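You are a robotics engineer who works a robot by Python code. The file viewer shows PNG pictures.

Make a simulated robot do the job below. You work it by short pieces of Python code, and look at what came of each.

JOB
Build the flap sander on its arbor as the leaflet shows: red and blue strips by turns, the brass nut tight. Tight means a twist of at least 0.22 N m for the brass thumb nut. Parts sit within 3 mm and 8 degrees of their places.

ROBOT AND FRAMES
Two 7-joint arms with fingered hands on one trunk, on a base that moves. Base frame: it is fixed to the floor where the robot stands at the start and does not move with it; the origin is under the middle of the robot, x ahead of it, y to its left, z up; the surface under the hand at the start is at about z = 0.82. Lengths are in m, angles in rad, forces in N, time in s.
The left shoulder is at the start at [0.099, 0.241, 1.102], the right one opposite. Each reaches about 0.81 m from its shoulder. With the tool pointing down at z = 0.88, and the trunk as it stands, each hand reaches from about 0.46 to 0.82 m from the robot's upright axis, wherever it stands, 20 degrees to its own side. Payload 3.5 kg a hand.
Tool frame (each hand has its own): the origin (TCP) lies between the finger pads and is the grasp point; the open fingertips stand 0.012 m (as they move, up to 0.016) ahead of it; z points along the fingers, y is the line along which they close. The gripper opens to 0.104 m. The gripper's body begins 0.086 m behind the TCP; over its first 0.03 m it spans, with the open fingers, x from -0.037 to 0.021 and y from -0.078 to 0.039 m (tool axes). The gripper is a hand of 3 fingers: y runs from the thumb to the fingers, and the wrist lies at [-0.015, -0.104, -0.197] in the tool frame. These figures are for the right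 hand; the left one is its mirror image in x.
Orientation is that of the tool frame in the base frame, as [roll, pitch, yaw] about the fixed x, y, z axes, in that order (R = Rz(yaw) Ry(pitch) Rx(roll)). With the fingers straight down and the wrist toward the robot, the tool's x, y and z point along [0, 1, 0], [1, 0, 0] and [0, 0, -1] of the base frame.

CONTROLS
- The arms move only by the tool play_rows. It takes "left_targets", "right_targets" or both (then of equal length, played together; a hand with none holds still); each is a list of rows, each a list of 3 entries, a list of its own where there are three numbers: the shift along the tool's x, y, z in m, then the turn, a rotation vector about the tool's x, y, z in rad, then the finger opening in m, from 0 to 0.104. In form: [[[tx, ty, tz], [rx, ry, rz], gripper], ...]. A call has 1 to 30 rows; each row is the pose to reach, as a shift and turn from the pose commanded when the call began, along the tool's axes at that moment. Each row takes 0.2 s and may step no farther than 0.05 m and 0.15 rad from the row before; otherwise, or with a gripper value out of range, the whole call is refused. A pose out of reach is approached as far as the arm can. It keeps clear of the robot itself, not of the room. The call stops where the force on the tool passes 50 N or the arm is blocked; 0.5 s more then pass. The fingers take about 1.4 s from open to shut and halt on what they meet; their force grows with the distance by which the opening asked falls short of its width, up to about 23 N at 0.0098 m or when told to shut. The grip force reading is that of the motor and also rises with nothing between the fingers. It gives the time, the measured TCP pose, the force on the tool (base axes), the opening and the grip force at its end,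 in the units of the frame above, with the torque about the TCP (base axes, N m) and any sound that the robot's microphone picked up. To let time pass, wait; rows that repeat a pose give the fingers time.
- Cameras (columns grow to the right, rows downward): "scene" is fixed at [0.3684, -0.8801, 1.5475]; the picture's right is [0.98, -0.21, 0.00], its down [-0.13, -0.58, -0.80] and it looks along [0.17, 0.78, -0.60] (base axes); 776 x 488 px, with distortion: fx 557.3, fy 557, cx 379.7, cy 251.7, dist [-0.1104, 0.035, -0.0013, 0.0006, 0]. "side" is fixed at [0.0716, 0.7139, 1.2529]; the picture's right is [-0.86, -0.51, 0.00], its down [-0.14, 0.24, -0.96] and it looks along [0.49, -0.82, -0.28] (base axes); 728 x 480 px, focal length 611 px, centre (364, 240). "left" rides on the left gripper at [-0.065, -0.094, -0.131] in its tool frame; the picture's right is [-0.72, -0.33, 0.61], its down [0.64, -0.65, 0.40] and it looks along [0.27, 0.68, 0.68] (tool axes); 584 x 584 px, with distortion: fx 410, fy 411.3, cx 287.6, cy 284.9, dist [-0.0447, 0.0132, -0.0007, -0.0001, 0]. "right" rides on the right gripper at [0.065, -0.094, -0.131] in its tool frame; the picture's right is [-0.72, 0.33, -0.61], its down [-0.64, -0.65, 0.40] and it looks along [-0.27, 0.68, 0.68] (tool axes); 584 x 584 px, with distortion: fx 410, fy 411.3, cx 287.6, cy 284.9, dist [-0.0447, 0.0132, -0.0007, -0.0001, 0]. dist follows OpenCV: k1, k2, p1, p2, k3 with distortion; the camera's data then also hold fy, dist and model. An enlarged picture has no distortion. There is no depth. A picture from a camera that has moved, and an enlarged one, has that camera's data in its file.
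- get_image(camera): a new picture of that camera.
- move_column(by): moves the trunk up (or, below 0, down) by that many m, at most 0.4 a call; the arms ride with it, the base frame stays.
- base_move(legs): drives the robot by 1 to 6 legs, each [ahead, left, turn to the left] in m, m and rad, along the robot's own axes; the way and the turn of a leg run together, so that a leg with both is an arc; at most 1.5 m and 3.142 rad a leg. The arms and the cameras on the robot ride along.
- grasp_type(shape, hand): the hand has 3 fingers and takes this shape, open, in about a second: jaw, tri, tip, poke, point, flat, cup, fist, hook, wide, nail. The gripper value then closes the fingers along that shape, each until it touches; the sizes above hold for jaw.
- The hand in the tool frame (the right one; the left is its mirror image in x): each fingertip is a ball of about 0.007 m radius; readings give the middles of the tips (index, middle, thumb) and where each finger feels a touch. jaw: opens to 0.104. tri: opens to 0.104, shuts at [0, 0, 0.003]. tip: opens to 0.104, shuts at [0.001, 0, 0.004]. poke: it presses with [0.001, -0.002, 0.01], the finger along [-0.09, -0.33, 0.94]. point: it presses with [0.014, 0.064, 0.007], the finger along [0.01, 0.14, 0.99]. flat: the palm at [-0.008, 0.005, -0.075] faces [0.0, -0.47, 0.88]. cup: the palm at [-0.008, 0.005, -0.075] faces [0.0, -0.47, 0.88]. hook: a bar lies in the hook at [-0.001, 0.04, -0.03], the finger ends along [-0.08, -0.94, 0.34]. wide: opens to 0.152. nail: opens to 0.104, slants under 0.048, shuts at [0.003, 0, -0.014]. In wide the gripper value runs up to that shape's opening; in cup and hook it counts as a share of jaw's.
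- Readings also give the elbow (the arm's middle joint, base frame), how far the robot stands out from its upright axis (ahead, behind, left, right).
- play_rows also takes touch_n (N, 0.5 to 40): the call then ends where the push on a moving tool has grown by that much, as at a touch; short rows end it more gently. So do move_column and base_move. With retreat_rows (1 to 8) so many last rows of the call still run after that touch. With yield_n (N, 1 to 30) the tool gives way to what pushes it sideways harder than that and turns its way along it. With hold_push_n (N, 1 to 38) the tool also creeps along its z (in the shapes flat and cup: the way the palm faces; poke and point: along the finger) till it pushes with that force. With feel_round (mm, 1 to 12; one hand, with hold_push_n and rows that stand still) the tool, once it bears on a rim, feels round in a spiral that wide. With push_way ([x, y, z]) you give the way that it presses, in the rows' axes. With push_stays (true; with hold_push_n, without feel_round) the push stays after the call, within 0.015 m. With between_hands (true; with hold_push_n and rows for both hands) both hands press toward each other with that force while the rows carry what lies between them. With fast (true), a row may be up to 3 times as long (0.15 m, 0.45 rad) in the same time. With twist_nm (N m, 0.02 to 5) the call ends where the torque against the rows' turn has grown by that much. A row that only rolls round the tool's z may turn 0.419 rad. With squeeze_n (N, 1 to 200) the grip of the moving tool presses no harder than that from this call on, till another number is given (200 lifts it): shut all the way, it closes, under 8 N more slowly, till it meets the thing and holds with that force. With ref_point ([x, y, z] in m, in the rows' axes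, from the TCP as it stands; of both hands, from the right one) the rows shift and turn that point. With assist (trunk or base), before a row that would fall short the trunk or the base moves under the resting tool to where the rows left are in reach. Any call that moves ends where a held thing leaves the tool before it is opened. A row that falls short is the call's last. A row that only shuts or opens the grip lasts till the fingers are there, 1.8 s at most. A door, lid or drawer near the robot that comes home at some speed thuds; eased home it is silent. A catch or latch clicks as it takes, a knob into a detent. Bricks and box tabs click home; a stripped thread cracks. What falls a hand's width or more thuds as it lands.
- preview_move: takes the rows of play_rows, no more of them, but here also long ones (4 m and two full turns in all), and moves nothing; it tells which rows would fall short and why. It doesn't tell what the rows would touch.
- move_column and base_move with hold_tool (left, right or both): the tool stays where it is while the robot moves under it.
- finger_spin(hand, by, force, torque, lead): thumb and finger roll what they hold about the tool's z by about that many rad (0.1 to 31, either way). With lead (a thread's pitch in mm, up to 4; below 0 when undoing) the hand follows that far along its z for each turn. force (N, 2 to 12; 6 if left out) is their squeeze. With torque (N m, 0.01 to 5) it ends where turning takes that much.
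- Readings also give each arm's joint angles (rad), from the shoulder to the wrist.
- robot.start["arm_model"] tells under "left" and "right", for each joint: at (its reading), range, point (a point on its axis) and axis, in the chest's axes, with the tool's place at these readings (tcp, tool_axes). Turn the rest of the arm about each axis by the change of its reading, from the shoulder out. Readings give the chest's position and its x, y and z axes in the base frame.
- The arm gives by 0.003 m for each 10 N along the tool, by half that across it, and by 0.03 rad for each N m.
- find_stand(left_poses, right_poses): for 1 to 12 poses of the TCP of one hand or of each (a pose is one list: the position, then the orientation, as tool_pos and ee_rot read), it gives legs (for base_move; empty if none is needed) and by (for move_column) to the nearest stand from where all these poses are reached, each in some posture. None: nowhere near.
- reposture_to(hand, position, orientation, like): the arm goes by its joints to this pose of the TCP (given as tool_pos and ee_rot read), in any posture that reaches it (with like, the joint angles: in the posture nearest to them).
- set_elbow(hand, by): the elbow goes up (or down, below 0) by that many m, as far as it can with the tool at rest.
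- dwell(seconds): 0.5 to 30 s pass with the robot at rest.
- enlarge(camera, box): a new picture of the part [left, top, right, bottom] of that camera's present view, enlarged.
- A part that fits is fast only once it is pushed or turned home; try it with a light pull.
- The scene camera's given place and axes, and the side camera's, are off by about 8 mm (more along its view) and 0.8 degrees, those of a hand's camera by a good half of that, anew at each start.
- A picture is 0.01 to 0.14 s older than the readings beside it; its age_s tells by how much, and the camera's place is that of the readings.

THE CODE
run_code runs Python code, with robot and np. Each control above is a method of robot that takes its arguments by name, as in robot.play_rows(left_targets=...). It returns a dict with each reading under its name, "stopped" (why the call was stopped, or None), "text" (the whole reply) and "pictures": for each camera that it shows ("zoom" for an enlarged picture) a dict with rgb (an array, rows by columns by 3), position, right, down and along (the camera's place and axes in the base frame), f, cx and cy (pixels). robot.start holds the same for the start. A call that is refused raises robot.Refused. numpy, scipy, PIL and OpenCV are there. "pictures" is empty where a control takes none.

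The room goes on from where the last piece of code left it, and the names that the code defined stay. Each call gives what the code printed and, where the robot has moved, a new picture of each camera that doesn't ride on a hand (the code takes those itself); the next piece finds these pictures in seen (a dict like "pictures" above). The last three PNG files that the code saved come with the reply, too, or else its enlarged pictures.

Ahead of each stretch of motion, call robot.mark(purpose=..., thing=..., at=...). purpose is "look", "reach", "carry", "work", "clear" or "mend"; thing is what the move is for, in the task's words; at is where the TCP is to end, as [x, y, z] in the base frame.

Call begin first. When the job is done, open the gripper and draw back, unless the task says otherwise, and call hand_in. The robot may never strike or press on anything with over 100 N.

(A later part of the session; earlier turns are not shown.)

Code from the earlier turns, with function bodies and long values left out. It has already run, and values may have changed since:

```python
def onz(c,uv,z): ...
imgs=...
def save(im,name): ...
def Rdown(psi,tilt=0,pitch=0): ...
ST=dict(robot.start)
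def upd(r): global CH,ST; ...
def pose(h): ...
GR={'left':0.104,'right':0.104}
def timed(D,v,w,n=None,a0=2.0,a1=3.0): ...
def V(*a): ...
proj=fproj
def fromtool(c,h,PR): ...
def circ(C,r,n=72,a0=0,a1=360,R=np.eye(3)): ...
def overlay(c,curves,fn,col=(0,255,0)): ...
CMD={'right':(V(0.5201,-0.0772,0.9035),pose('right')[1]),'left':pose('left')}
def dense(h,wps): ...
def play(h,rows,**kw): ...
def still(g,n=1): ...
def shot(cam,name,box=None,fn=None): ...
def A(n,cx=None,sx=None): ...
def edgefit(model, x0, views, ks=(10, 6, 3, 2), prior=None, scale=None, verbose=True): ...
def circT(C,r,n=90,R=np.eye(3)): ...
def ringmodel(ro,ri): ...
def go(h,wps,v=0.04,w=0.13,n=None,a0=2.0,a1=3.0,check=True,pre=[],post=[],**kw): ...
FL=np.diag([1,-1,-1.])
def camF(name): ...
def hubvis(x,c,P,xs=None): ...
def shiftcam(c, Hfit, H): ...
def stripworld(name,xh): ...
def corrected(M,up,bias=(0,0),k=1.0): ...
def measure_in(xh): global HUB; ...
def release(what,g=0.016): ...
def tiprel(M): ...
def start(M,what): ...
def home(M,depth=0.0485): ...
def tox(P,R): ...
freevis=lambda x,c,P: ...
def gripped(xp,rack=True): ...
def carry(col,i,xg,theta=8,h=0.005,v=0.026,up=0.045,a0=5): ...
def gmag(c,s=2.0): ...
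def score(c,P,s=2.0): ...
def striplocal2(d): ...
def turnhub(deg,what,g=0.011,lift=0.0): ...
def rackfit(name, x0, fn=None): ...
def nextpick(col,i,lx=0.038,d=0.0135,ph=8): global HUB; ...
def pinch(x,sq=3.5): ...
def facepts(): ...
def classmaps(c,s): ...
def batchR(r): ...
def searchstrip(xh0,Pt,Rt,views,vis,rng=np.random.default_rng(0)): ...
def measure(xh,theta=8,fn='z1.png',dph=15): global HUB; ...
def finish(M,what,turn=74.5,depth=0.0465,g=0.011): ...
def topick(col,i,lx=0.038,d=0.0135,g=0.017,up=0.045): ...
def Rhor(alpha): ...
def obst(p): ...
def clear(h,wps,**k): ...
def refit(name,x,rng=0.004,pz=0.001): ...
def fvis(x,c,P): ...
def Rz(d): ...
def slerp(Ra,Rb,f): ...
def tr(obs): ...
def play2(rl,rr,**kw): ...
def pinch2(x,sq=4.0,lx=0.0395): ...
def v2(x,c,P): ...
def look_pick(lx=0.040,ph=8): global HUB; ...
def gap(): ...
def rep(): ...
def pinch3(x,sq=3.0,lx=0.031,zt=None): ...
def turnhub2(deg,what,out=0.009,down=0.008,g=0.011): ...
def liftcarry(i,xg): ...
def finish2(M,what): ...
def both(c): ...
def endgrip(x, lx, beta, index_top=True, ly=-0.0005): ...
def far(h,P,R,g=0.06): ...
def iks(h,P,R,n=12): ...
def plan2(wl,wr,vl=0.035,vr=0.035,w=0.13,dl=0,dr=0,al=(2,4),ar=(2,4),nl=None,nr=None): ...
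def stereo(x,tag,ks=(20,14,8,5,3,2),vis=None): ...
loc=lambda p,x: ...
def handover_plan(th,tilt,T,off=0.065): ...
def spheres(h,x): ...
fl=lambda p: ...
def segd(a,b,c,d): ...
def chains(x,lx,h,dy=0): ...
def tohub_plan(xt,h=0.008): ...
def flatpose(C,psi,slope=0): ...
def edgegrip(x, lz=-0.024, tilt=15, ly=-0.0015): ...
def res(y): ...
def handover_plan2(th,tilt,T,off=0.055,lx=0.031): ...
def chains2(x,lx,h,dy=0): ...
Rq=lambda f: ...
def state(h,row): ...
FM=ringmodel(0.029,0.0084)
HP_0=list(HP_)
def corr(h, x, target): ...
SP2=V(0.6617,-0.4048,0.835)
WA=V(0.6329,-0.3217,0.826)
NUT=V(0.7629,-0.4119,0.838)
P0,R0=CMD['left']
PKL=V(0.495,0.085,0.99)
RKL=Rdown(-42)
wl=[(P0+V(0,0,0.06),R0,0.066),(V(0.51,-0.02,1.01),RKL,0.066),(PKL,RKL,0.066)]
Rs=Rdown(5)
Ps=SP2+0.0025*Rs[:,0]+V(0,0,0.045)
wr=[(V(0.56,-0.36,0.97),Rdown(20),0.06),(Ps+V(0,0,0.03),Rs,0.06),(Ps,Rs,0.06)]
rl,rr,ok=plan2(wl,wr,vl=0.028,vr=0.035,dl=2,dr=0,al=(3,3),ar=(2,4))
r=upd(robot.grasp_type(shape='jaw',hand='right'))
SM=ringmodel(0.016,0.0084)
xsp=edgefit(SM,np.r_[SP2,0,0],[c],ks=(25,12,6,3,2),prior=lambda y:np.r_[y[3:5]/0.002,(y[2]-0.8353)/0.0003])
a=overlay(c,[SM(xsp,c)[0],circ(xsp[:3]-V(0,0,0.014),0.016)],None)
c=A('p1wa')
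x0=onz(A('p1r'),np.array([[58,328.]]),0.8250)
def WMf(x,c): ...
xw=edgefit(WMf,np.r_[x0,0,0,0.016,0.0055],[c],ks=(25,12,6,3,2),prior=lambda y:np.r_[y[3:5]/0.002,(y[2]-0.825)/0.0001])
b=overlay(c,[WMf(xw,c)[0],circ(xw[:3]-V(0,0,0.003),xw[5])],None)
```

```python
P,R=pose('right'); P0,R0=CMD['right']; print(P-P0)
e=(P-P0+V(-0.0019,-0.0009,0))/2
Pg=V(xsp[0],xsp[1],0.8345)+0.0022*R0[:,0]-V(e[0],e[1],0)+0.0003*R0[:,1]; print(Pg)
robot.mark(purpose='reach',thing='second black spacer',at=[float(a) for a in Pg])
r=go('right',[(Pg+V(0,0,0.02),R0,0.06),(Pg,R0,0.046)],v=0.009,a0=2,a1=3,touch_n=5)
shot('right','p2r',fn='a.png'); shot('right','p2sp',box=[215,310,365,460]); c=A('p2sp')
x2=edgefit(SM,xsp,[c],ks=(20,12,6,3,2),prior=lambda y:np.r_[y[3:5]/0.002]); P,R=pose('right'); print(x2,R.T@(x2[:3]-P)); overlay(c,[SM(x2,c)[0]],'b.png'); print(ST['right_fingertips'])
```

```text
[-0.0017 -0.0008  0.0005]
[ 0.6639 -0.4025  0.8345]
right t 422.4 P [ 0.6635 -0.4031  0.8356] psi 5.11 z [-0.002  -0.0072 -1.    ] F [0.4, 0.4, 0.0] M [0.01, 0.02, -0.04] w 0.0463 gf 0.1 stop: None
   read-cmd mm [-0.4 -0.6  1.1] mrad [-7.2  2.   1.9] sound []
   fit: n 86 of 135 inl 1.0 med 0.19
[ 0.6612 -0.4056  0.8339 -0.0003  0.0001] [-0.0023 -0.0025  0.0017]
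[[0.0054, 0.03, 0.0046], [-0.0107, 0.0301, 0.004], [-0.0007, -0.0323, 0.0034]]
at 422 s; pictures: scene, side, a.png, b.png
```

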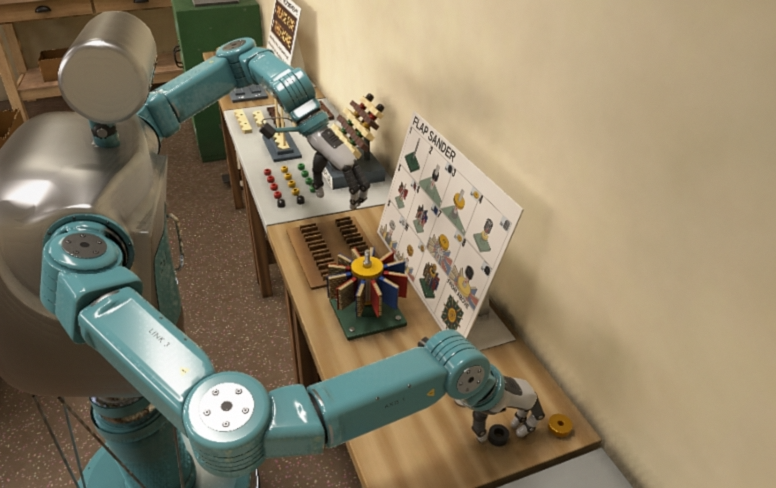

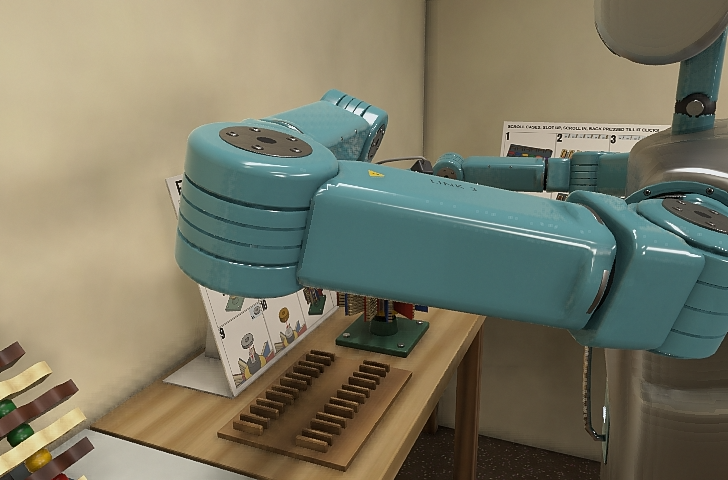

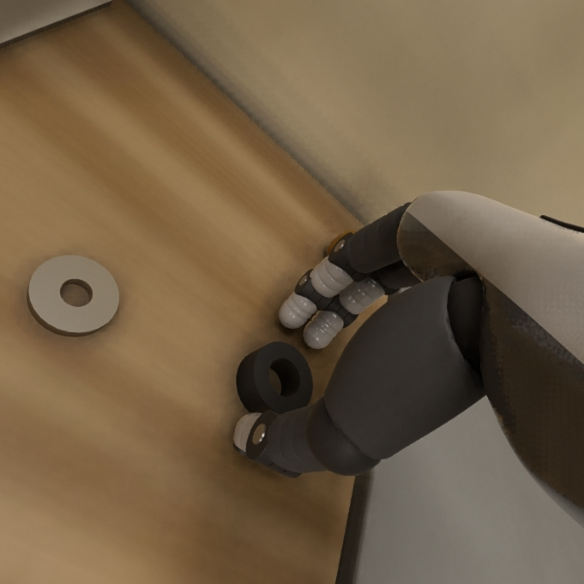

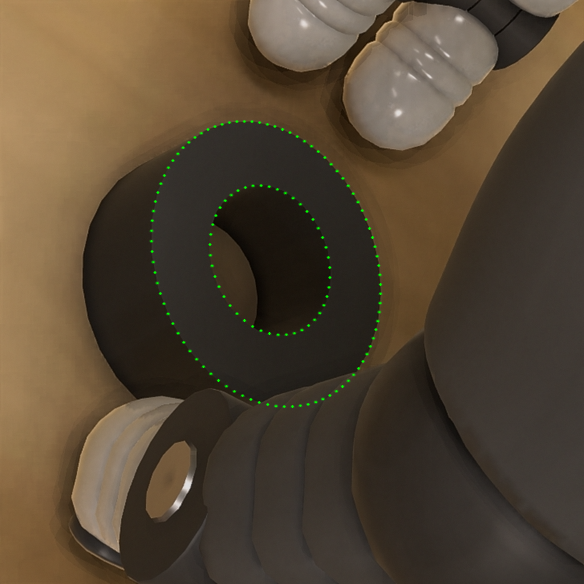

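```python
d=[0,-0.0012,0.0018]
r=play('right',[[[0,-0.0008,0.0012],[0,0,0],0.04],[d,[0,0,0],0.0],[d,[0,0,0],0.0],[d,[0,0,0],0.0]],squeeze_n=5); print(ST['right_fingertips'],ST.get('right_touch'))
shot('right','p3sp',box=[215,310,365,460]); c=camF('p3sp')
ys=edgefit(SM,np.r_[FL@V(-0.0023,-0.001,0),0,0],[c],ks=(20,12,6,3,2)); print(ys); overlay(c,[SM(ys,c)[0]],'b.png')
```

```text
right t 424.3 P [ 0.6631 -0.4022  0.8338] psi 5.11 z [-0.002  -0.0072 -1.    ] F [0.2, -0.3, -0.4] M [0.02, -0.02, -0.02] w 0.0263 gf 3.9 stop: None
   read-cmd mm [0.4 0.4 1.1] mrad [-7.2  2.   1.9] sound []
[[0.0069, 0.0185, 0.0042], [-0.0113, 0.0182, 0.0042], [0.0007, -0.0228, 0.0035]] [[0.0038, 0.0133, 0.0043], [-0.0073, 0.0129, 0.0039], [0.0003, -0.0165, 0.0027]]
   fit: n 77 of 135 inl 1.0 med 0.27
[-0.0028  0.0011  0.0008  0.014  -0.0233]
at 424 s; pictures: scene, side, b.png
```

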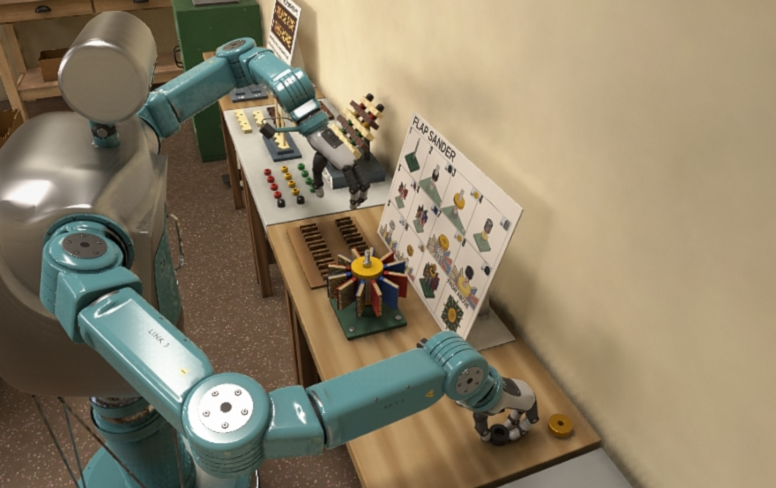

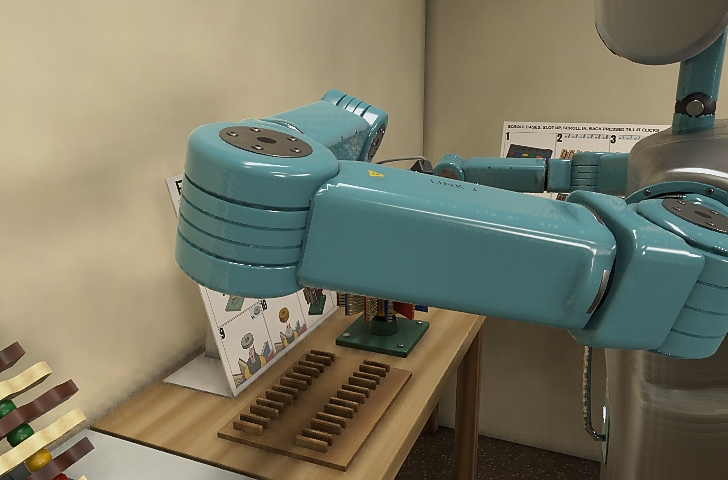

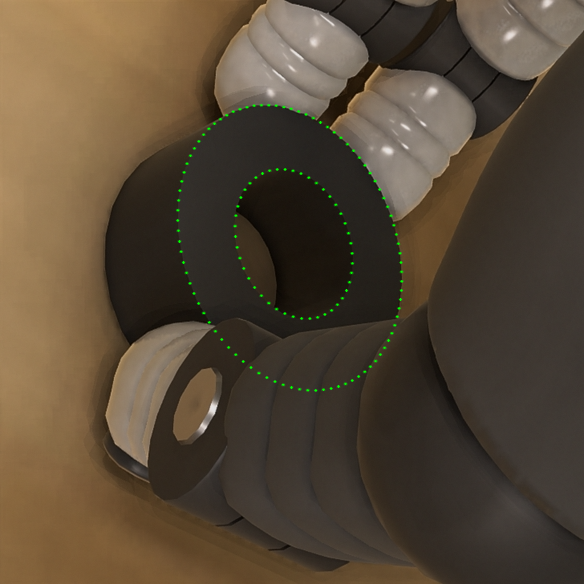

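```python
HP_=HP_0
P0,R0=CMD['right']; Rt=Rdown(40); off=Rt@(FL@ys[:3]); Pt=V(0.5197,-0.0812,0.996)-V(off[0],off[1],0)
wps=[(P0+V(0,0,0.045),R0,0),(V(0.57,-0.32,0.96),Rdown(18),0),(V(0.525,-0.17,1.005),Rdown(35),0),(Pt,Rt,0)]
clear('right',wps); X=timed(dense('right',wps),0.026,0.06,None,3,4); print(len(X))
print(min(min((round(float(np.linalg.norm(p-q)-r-s),3),n,m) for p,r,n in spheres('right',X[i]) for q,s,m in spheres('left',np.r_[CMD['left'][0],0,0,0,0.06])) for i in range(len(X))))
robot.mark(purpose='carry',thing='second black spacer',at=[float(a) for a in Pt])
r=go('right',wps,v=0.026,w=0.06,a0=3,a1=4); print(ST['right_fingertips'],ST.get('right_touch'))
shot('right','p4r',fn='a.png'); shot('left','p4l',fn='b.png');
```

```text
clearance {'wheel': (np.float64(0.076), 'fingers'), 'arbor': (np.float64(0.041), 'fingers'), 'leaflet': (np.float64(0.093), 'fingers'), 'table': (np.float64(0.024), 'fingers')}
21
(0.074, 'fingers', 'fingers')
right t 428.8 P [ 0.5195 -0.079   0.9959] psi 39.66 z [-0.0005 -0.0004 -1.    ] F [0.4, -0.5, 0.2] M [0.02, 0.02, 0.01] w 0.0256 gf 3.4 stop: None
   read-cmd mm [ 0.7 -0.7 -0.1] mrad [-0.4  0.5 -5.9] sound []
[[0.0069, 0.0185, 0.0042], [-0.0113, 0.0182, 0.0042], [0.0001, -0.0231, 0.0026]] [[0.0042, 0.0125, 0.0044], [-0.0077, 0.0134, 0.0034], [-0.0003, -0.0169, 0.0036]]
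at 429 s; pictures: scene, side, a.png, b.png
```

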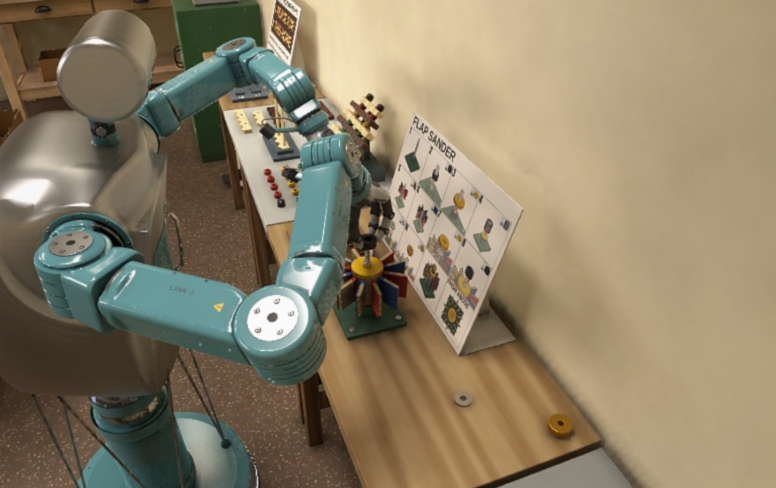

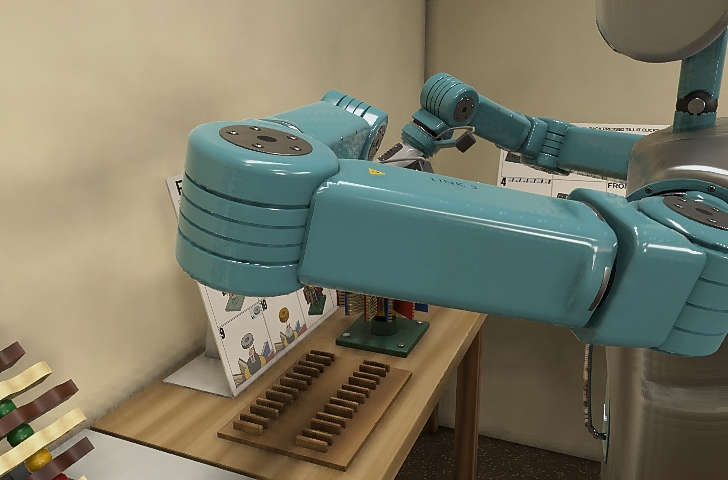

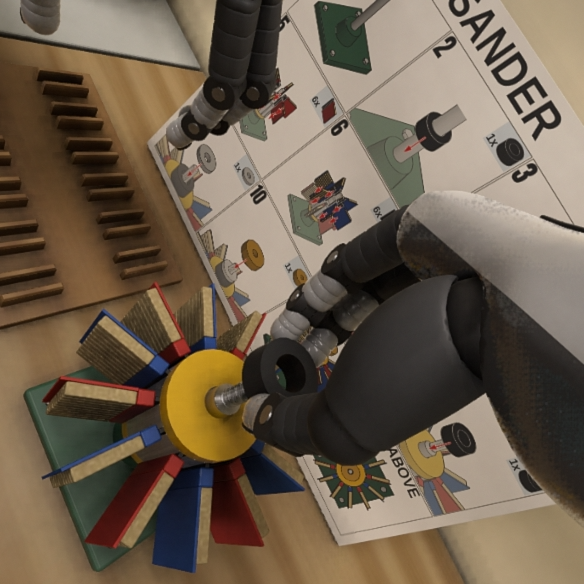

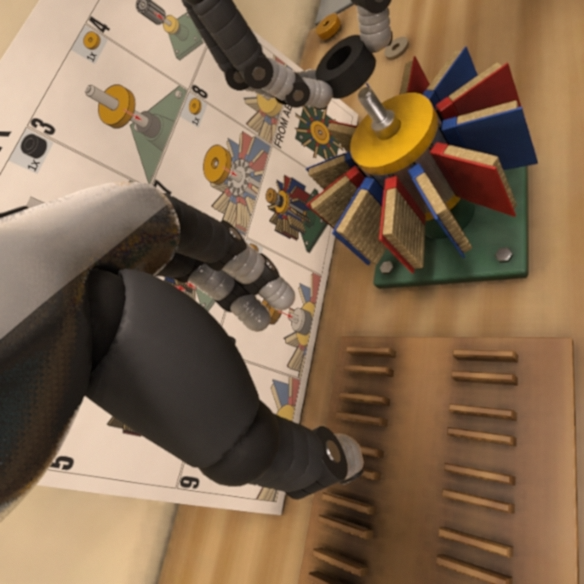

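```python
FT=V(0.5197,-0.0811,0.9388)
def regcam(c,model=FM,ref=FT,x0=None,ks=(25,12,6,3,2)):
    x=edgefit(model,np.r_[ref if x0 is None else x0,0,0],[c],ks=ks,prior=lambda y:np.r_[y[3:5]/0.001])
    print('   ref seen at',np.round(1000*(x[:3]-ref),1)); c=dict(c); c['position']=np.array(c['position'])+ref-x[:3]; return c
shot('right','p4rz',box=[150,305,330,485]); shot('left','p4lz',box=[300,25,460,185])
cr=regcam(A('p4rz')); cl=regcam(A('p4lz'))
P,R=pose('right'); x0=np.r_[P+R@(FL@ys[:3]),0,0]
xr=edgefit(SM,x0,[cr],ks=(15,10,6,3,2)); xs=edgefit(SM,xr,[cl,cr],ks=(15,10,6,3,2)); print(xr,xs,sep='\n')
AT=V(0.5197,-0.0811,0.9717)
a=overlay(cl,[SM(xs,cl)[0],FM(np.r_[FT,0,0],cl)[0],circ(AT,0.004,24)],None); b=overlay(cr,[SM(xs,cr)[0],FM(np.r_[FT,0,0],cr)[0]],None); save(np.hstack([a,b]),'a.png')
```

```text
fit: n 77 of 135 inl 1.0 med 0.17
   ref seen at [-0.1  0.1 -0.6]
   fit: n 92 of 135 inl 1.0 med 0.12
   ref seen at [-0.2 -0.  -0.5]
   fit: n 86 of 135 inl 0.99 med 0.17
   fit: n 168 of 270 inl 1.0 med 0.19
[ 0.5211 -0.0819  0.999   0.0149  0.0271]
[ 0.5212 -0.0819  0.9989  0.0179  0.0272]
at 429 s; pictures: a.png
```

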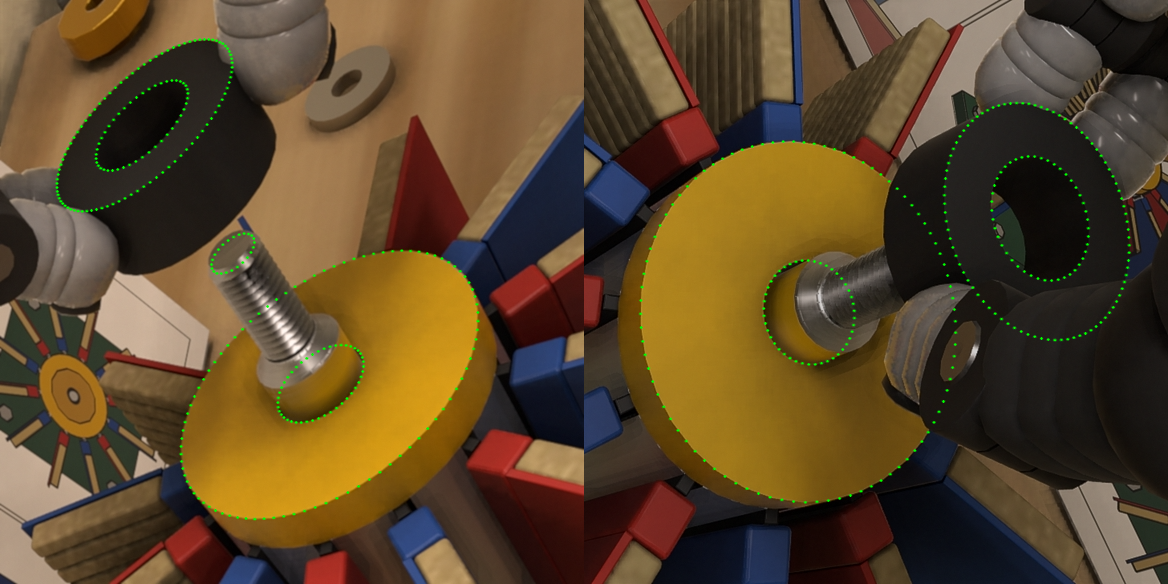

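```python
Pn,Rn=corr('right',xs,V(0.5197,-0.0811,0.9665)); print(Pn)
robot.mark(purpose='carry',thing='second black spacer',at=[float(a) for a in Pn-V(0,0,0.013)])
r=go('right',[(Pn+V(0,0,0.024),Rn,0),(Pn,Rn,0)],v=0.008,w=0.03,a0=2,a1=3)
shot('right','p5rz',box=[165,290,345,470]); shot('left','p5lz',box=[300,25,460,185])
cr=regcam(A('p5rz'),ks=(12,6,3,2)); cl=regcam(A('p5lz'),ks=(12,6,3,2))
xs=edgefit(SM,np.r_[0.5197,-0.0811,0.9665,0,0],[cl,cr],ks=(15,10,6,3,2)); print(xs)
a=overlay(cl,[SM(xs,cl)[0],FM(np.r_[FT,0,0],cl)[0],circ(AT,0.004,24)],None); b=overlay(cr,[SM(xs,cr)[0],FM(np.r_[FT,0,0],cr)[0],circ(AT,0.004,24)],None); save(np.hstack([a,b]),'a.png')
```

```text
[ 0.5173 -0.0776  0.9635]
right t 430.5 P [ 0.5167 -0.0779  0.9635] psi 39.73 z [ 0.0259 -0.0162 -0.9995] F [0.3, -0.5, -0.1] M [-0.01, -0.02, -0.01] w 0.0256 gf 3.7 stop: None
   read-cmd mm [-0.6 -0.3 -0. ] mrad [ 1.8  1.3 -4.8] sound []
   fit: n 56 of 135 inl 0.95 med 0.17
   ref seen at [-0.4  0.9 -0.5]
   fit: n 68 of 135 inl 0.97 med 0.15
   ref seen at [-0.2 -0.2 -0.7]
   fit: n 154 of 270 inl 0.99 med 0.19
[ 0.5187 -0.0813  0.9656  0.0031 -0.0001]
at 431 s; pictures: scene, side, a.png
```

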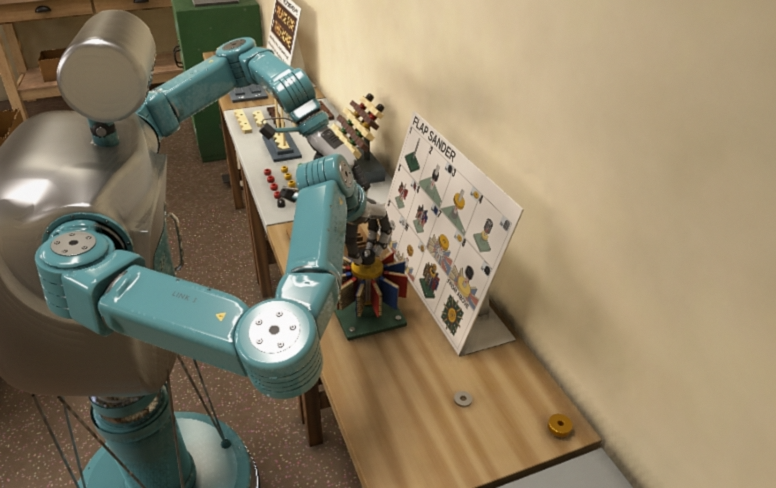

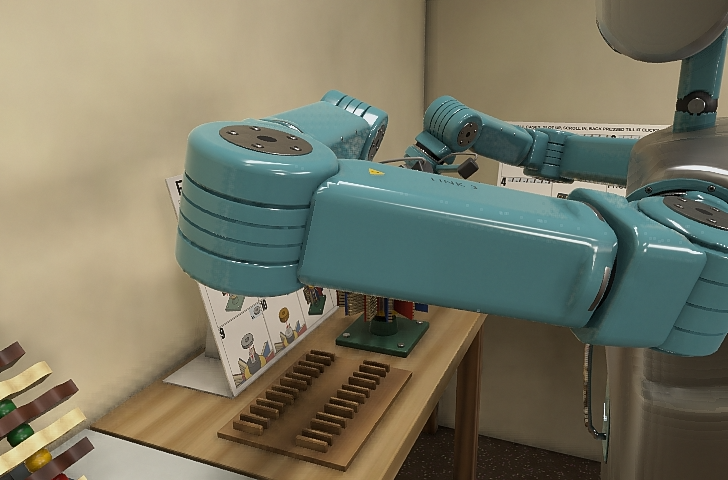

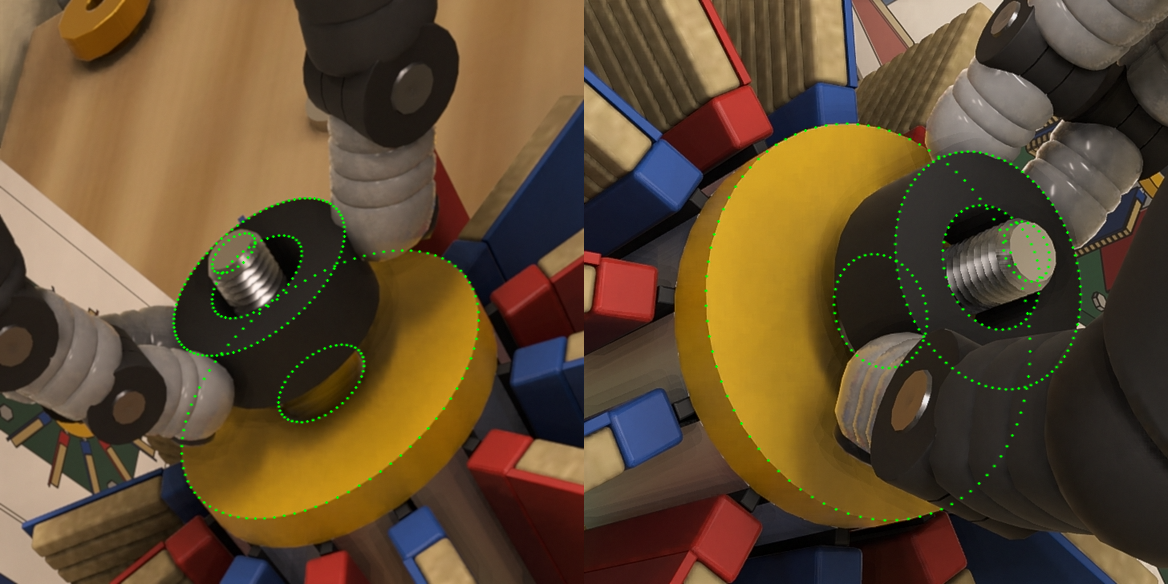

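```python
TM=lambda x,c: circT(x[:3],x[3],40,np.eye(3))
xt=edgefit(TM,np.r_[AT+V(0,0,0.0007),0.004],[cl,cr],ks=(6,4,3,2),prior=lambda y:np.r_[(y[3]-0.004)/0.0003]); print(xt)
a=overlay(cl,[TM(xt,cl)[0]],None); b=overlay(cr,[TM(xt,cr)[0]],None); save(np.hstack([a[150:350,130:330],b[150:350,350:550]]).repeat(2,0).repeat(2,1),'b.png')
P0,R0=CMD['right']; Pn=P0+V(0.001,0.0001,-0.0125)
r=go('right',[(P0+V(0.001,0.0001,-0.002),R0,0),(Pn,R0,0)],v=0.0035,a0=1.5,a1=2.5,touch_n=4)
shot('right','p6rz',box=[165,290,345,470]); shot('left','p6lz',box=[300,25,460,185])
cr=regcam(A('p6rz'),ks=(12,6,3,2)); cl=regcam(A('p6lz'),ks=(12,6,3,2))
xs=edgefit(SM,np.r_[0.5197,-0.0811,0.953,0,0],[cl,cr],ks=(15,10,6,3,2)); print(xs)
a=overlay(cl,[SM(xs,cl)[0],FM(np.r_[FT,0,0],cl)[0]],None); b=overlay(cr,[SM(xs,cr)[0],FM(np.r_[FT,0,0],cr)[0]],None); save(np.hstack([a,b]),'a.png')
```

```text
fit: n 59 of 80 inl 0.97 med 0.12
[ 0.5201 -0.0814  0.9724  0.004 ]
right t 431.9 P [ 0.5192 -0.0779  0.951 ] psi 39.73 z [ 0.0259 -0.0162 -0.9995] F [-0.6, -0.4, -0.7] M [0.0, 0.01, 0.02] w 0.0256 gf 4.1 stop: None
   read-cmd mm [ 0.9 -0.4 -0. ] mrad [ 1.8  1.3 -4.8] sound []
   fit: n 45 of 135 inl 0.93 med 0.35
   ref seen at [-0.5  0.5  0.7]
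   fit: n 34 of 135 inl 0.91 med 0.39
   ref seen at [-2.2  2.7  2.6]
   fit: n 118 of 270 inl 0.94 med 0.36
[ 0.52   -0.0813  0.9524 -0.006  -0.0073]
at 432 s; pictures: scene, side, b.png, a.png
```

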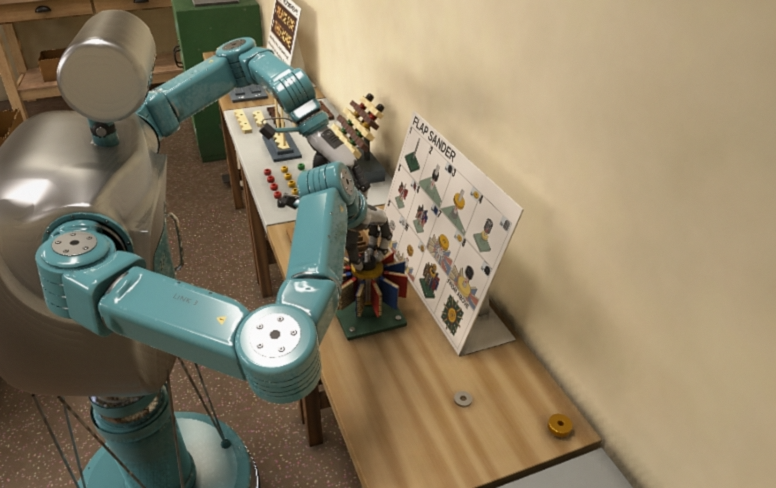

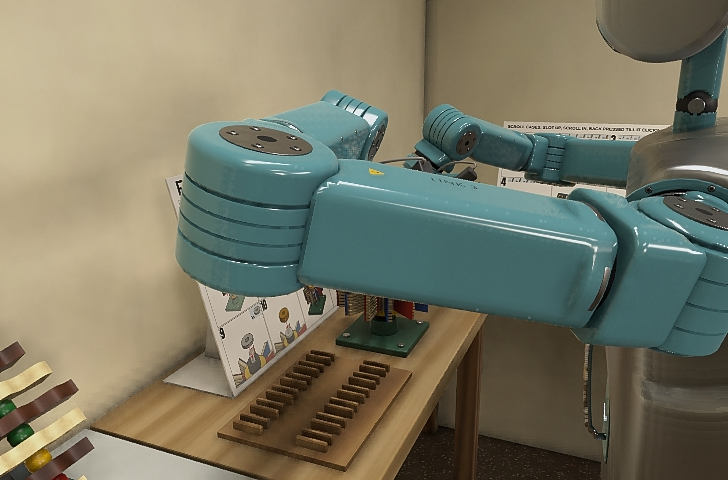

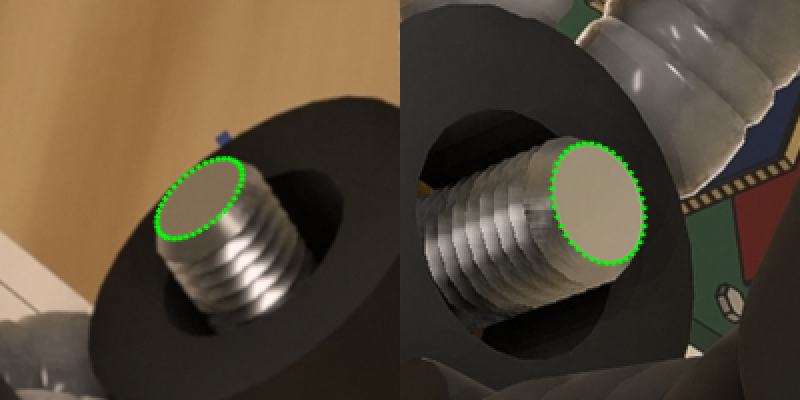

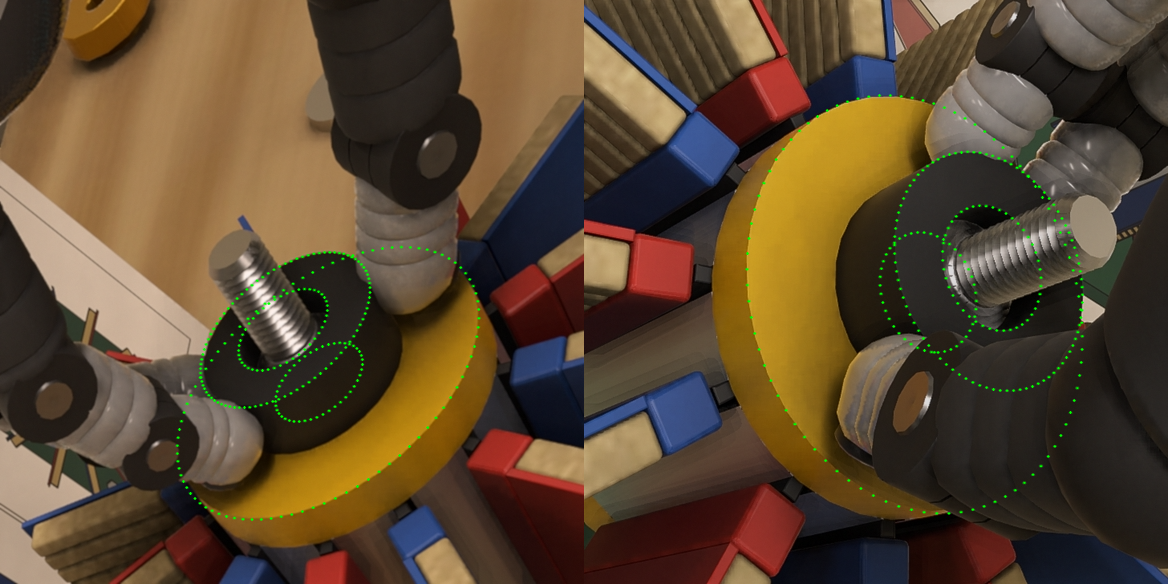

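```python
AT=xt[:3].copy(); CLSH=V(0.0002,0.0001,0.0006)
P0,R0=CMD['right']; WA=xw[:3].copy()
Rw=Rdown(10); Pw=V(WA[0],WA[1],0.868)+V(0.001,0.0007,0)
GR['right']=0.04
wps=[(P0+V(0,0,0.062),R0,0.042),(V(0.53,-0.16,1.012),Rdown(35),0.06),(V(0.60,-0.31,0.95),Rdown(15),0.09),(Pw,Rw,0.1)]
clear('right',wps); X=timed(dense('right',wps),0.036,0.1,None,3,4); print(np.round(X[:8,:3],3),len(X))
robot.mark(purpose='reach',thing='steel washer',at=[float(a) for a in Pw])
r=go('right',wps,v=0.036,w=0.1,a0=3,a1=4,pre=still(0.04,2))
r=upd(robot.grasp_type(shape='nail',hand='right')); print(r['stopped'],ST['right_width'],ST['right_fingertips'],pose('right')[0]-CMD['right'][0]); GR['right']=0.104
shot('right','w1r',fn='a.png'); shot('left','w1lz',box=[300,25,460,185],fn='b.png');
```

```text
clearance {'wheel': (np.float64(0.034), 'fingers'), 'arbor': (np.float64(0.015), 'fingers'), 'leaflet': (np.float64(0.062), 'fingers'), 'table': (np.float64(0.057), 'fingers')}
[[ 0.518 -0.078  0.957]
 [ 0.519 -0.079  0.975]
 [ 0.52  -0.091  1.002]
 [ 0.525 -0.124  1.012]
 [ 0.534 -0.158  1.007]
 [ 0.546 -0.191  0.998]
 [ 0.559 -0.222  0.986]
 [ 0.574 -0.252  0.973]] 14
right t 436.6 P [ 0.6331 -0.3232  0.8684] psi 9.92 z [-0.0028 -0.0046 -1.    ] F [0.2, -0.6, -0.2] M [0.02, 0.02, 0.01] w 0.0946 gf 0.0 stop: None
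   read-cmd mm [-1.1 -1.5  0.4] mrad [-4.6  2.8 -1.3] sound []
None 0.0935 [[0.0004, 0.0572, 0.0037], [-0.01, -0.003, -0.0419], [-0.0002, -0.0591, 0.0024]] [-0.0011 -0.0013  0.0003]
at 438 s; pictures: scene, side, a.png, b.png
```

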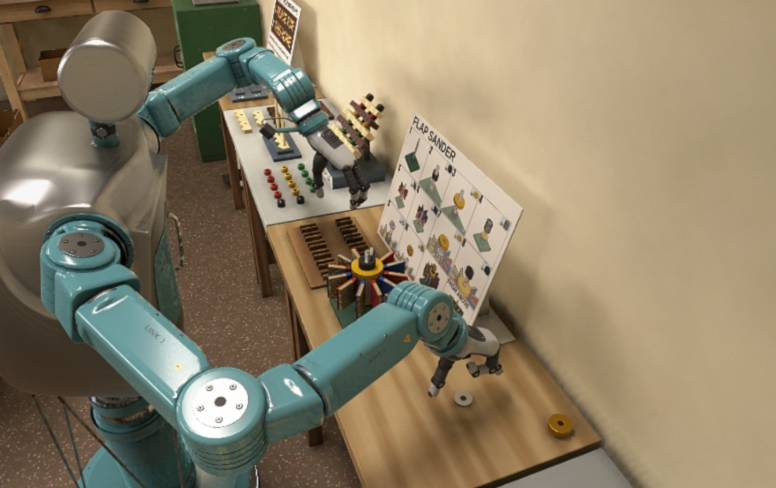

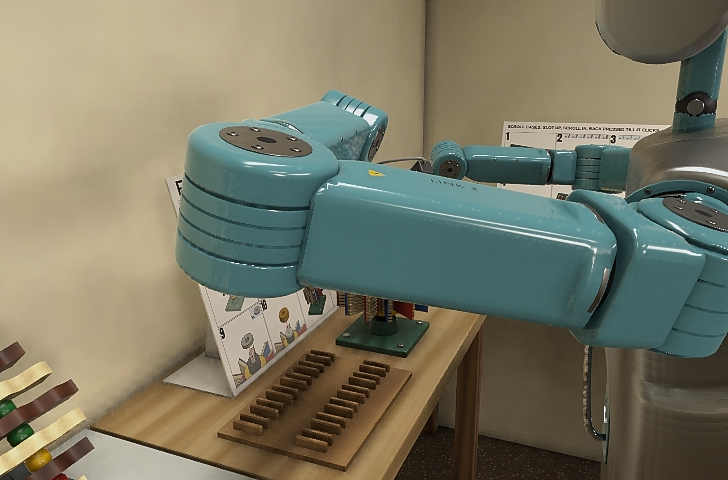

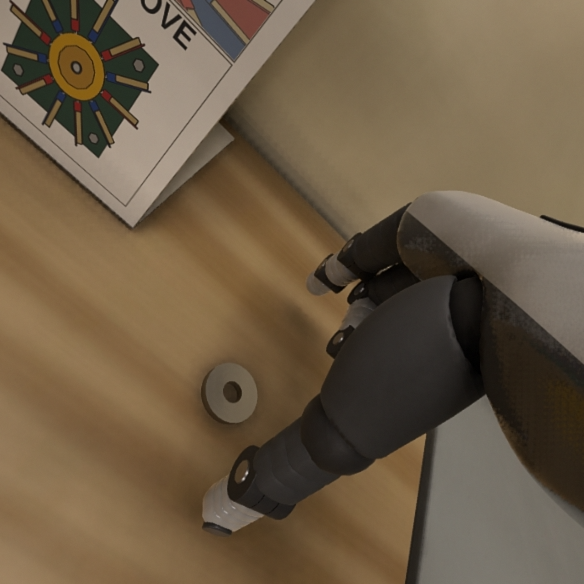

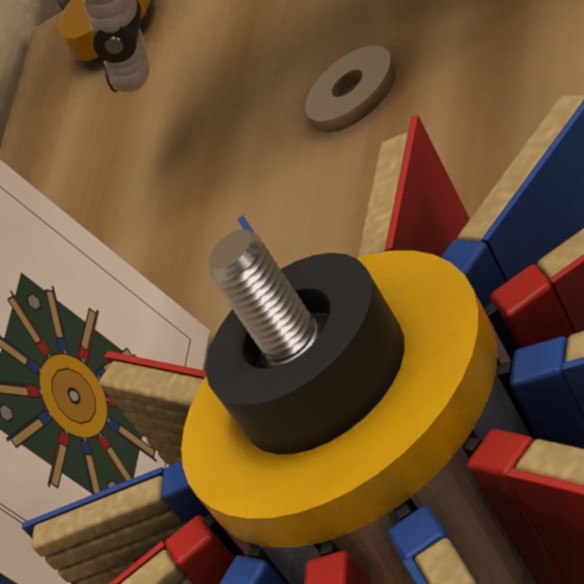

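```python
shot('right','w1rz',box=[180,343,280,443]); c=A('w1rz'); WM=ringmodel(0.015,0.0055)
xw2=edgefit(WM,np.r_[WA,0,0],[c],ks=(25,12,6,3,2),prior=lambda y:np.r_[y[3:5]/0.002,(y[2]-0.8255)/0.0005]); print(xw2)
P0,R0=CMD['right']; e=V(-0.0006,-0.001,0.0005)
Pg=V(xw2[0],xw2[1],0.837)-e-0.0006*R0[:,0]+0.0008*R0[:,1]; print(Pg)
robot.mark(purpose='reach',thing='steel washer',at=[float(a) for a in Pg])
r=go('right',[(Pg+V(0,0,0.014),R0,0.046),(Pg,R0,0.04)],v=0.006,a0=2,a1=3,touch_n=4); print(ST['right_fingertips'])
shot('right','w2r',fn='a.png'); shot('right','w2rz',box=[205,305,375,475]); c=A('w2rz'); shot('left','w2lz',box=[365,15,425,75],fn='c.png')
x2=edgefit(WM,xw2,[c],ks=(20,12,6,3,2),prior=lambda y:np.r_[y[3:5]/0.002]); P,R=pose('right'); print(x2,R.T@(x2[:3]-P)); overlay(c,[WM(x2,c)[0]],'b.png');
```

```text
fit: n 105 of 135 inl 1.0 med 0.18
[ 0.6331 -0.3224  0.8257  0.0003 -0.0002]
[ 0.6345 -0.3218  0.8365]
right t 440.0 P [ 0.6342 -0.3221  0.8357] psi 9.92 z [-0.0028 -0.0046 -1.    ] F [0.0, -0.7, -0.8] M [-0.02, -0.01, -0.01] w 0.041 gf 0.1 stop: None
   read-cmd mm [-0.3 -0.3 -0.8] mrad [-4.6  2.8 -1.3] sound []
[[0.0003, 0.0256, -0.0135], [-0.0086, -0.0037, -0.0483], [0.0005, -0.0277, -0.0146]]
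   fit: n 90 of 135 inl 1.0 med 0.12
[ 0.6338 -0.3221  0.8247  0.0002 -0.0003] [ 0.0001 -0.0004  0.011 ]
at 440 s; pictures: scene, side, a.png, c.png, b.png
```

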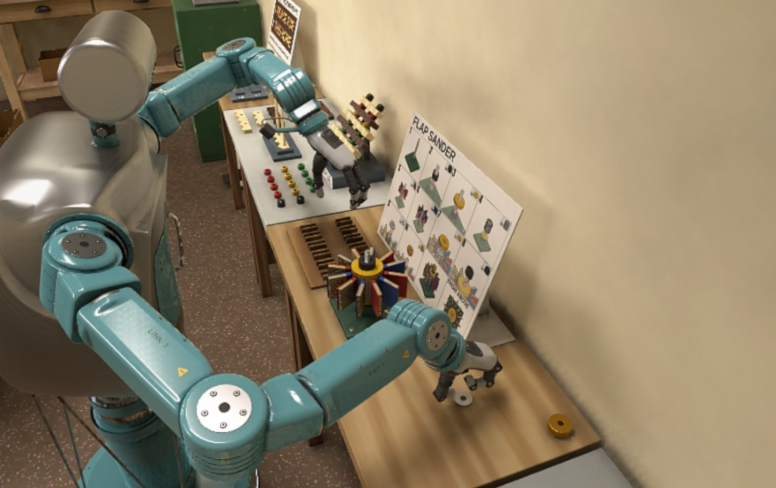

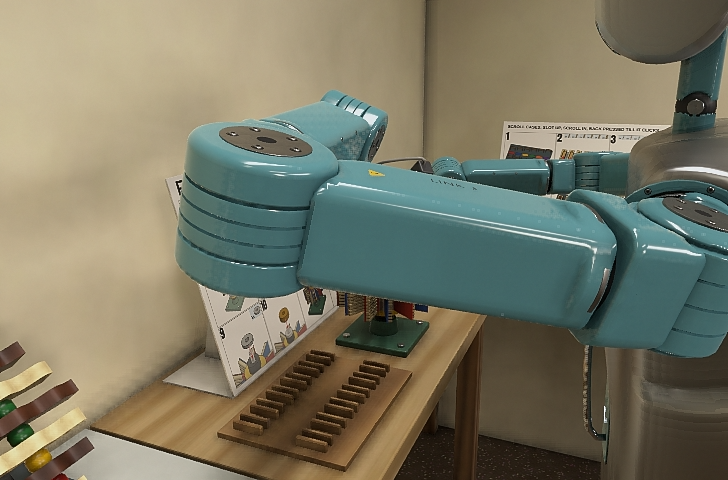

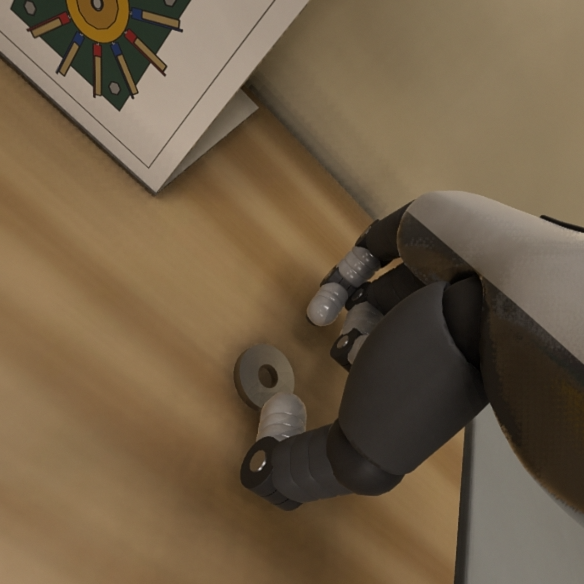

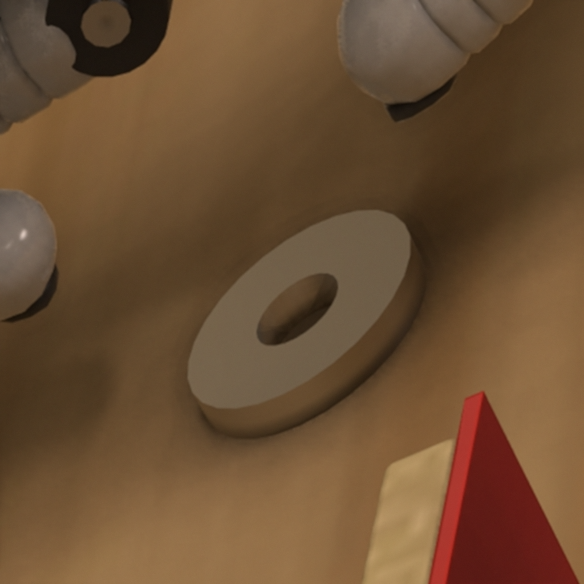

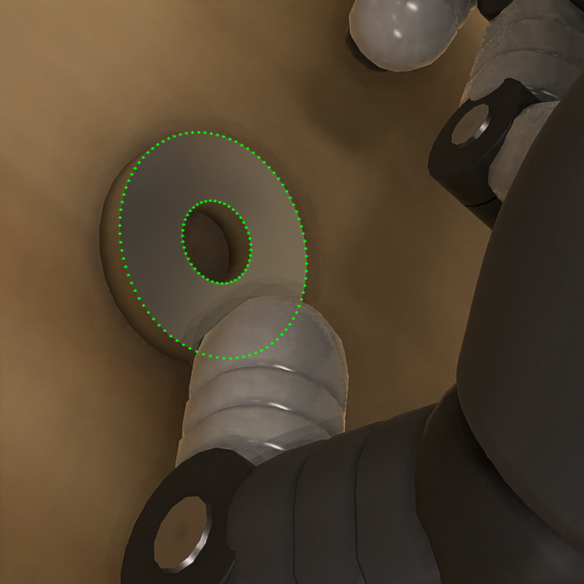

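```python
P0,R0=CMD['right']
robot.mark(purpose='reach',thing='steel washer',at=[float(a) for a in P0-V(0,0,0.0215)])
sh=V(-0.0005,0.0004,0)
rows=[[(sh*min(1,z/0.008)+V(0,0,z)).tolist(),[0,0,0],0.04] for z in(0.003,0.008,0.0125,0.016,0.018,0.0195,0.021,0.022,0.023,0.024,0.025,0.026)]
r=play('right',rows,touch_n=2.5); print(ST['right_fingertips'],ST.get('right_touch'))
shot('right','w3rz',box=[225,285,395,455]); c=camF('w3rz'); shot('left','w3lz',box=[365,15,425,75],fn='c.png')
x2=edgefit(WM,np.r_[FL@V(0.0006,-0.001,-0.011),0,0],[c],ks=(20,12,6,3,2),prior=lambda y:np.r_[y[3:5]/0.002]); print(FL@x2[:3]); overlay(c,[WM(x2,c)[0]],'b.png');
```

```text
right t 443.1 P [ 0.6366 -0.3232  0.8137] psi 10.04 z [-0.0009 -0.0042 -1.    ] F [-0.8, 1.2, 1.9] M [0.02, -0.04, 0.0] w 0.0407 gf 0.0 stop: stopped in row 12 (right hand): the force on the tool changed by as much as was asked; the commanded pose now lies on the row's line, as far along as the tool got
   read-cmd mm [0. 0. 0.] mrad [0. 0. 0.] sound []
[[0.0011, 0.0274, -0.0139], [-0.0089, -0.0043, -0.0474], [0.0005, -0.0277, -0.0146]] [[0.0044, 0.0228, -0.0072], None, None]
   fit: n 101 of 135 inl 1.0 med 0.12
[ 0.0007 -0.0021 -0.0111]
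at 443 s; pictures: scene, side, c.png, b.png
```

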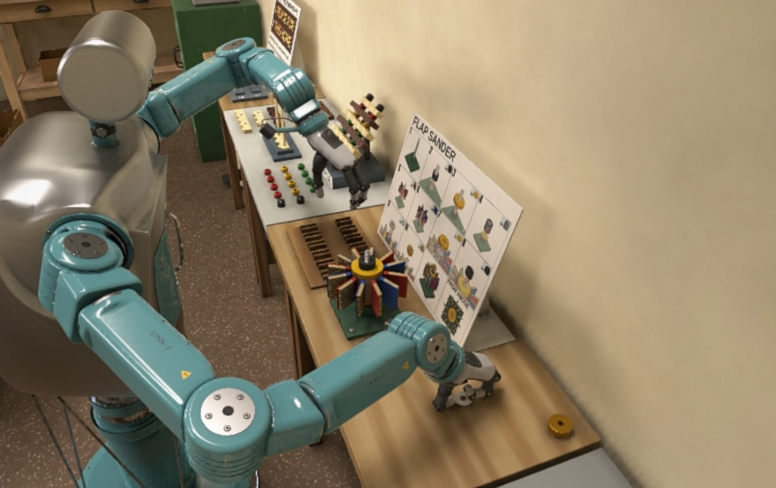

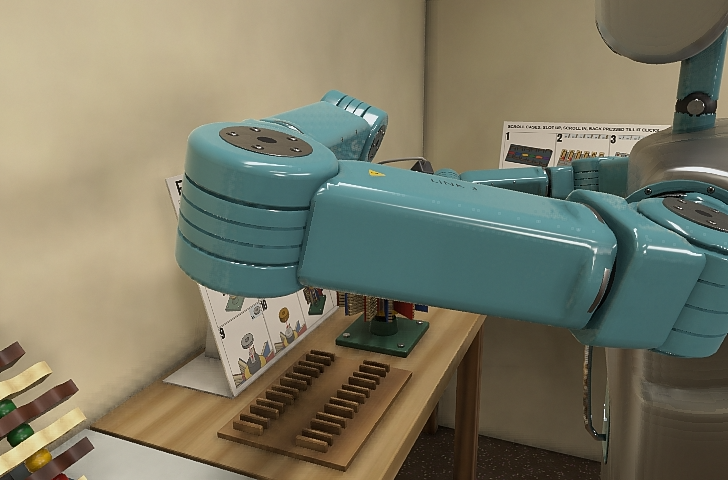

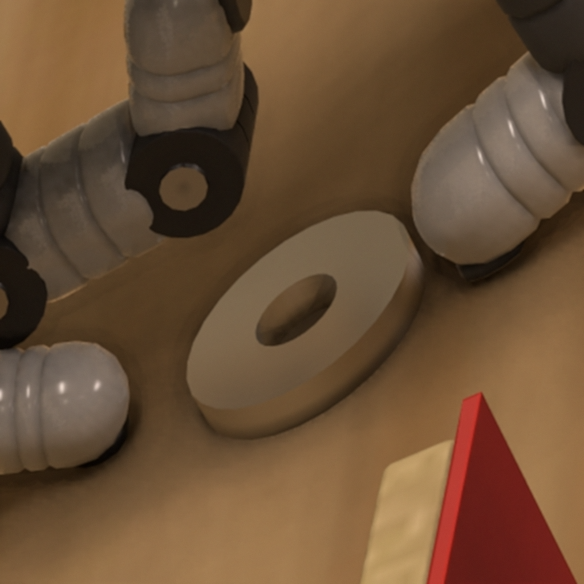

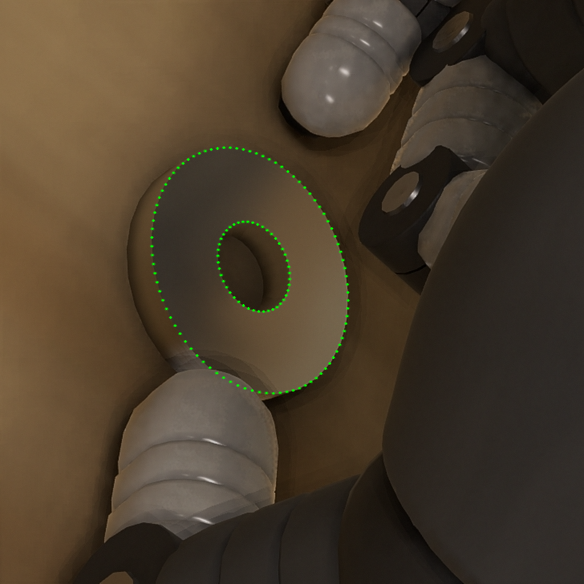

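```python
robot.mark(purpose='reach',thing='steel washer',at=[float(a) for a in pose('right')[0]])
r=play('right',still(0.0,4),squeeze_n=5,hold_push_n=3); print(ST['right_fingertips'],ST.get('right_touch')); print(r['text'][:400])
CMD['right']=(pose('right')[0],Rw)
shot('right','w4rz',box=[225,285,395,455]); c=camF('w4rz'); shot('left','w4lz',box=[365,15,425,75],fn='c.png')
x2=edgefit(WM,x2,[c],ks=(20,12,6,3,2)); print(FL@x2[:3],x2[3:]); overlay(c,[WM(x2,c)[0]],'b.png');
```

```text
right t 444.9 P [ 0.6351 -0.322   0.814 ] psi 9.92 z [-0.0028 -0.0046 -1.    ] F [-0.8, -0.7, 3.3] M [-0.01, 0.0, -0.01] w 0.024 gf 4.9 stop: None
   read-cmd mm [-1.5  1.2  0.3] mrad [-0.3  2.  -2. ] sound []
[[0.0018, 0.0188, -0.0139], [-0.0091, -0.0038, -0.0537], [0.0027, -0.0209, -0.0157]] [[0.0022, 0.0141, -0.0099], None, [0.0009, -0.0164, -0.0094]]
time_s: 444.9
left_tool_pos: [0.4913, 0.087, 0.9864]
left_ee_rot: [-3.139, -0.001, 0.84]
left_wrist_force: [1.2, -0.5, 0.6]
left_mean force: [-0.12, -0.36, -0.08]
left_moment: [0.04, -0.02, 0.02]
left_width: 0.066
left_gripper_force: 0.0
left_shape: jaw
left_fingertips: [[-0.0057, 0.0397, 0.0035], [0.011, 0.0402, 0.0037], [0.0002, -0.0408, 0.0026]]
left_joint angles: [2.07, 0.764, -1.611, 2.079, 1
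   fit: n 92 of 135 inl 1.0 med 0.14
[ 0.0008 -0.0003 -0.0105] [-0.004  -0.0065]
at 445 s; pictures: scene, side, c.png, b.png
```

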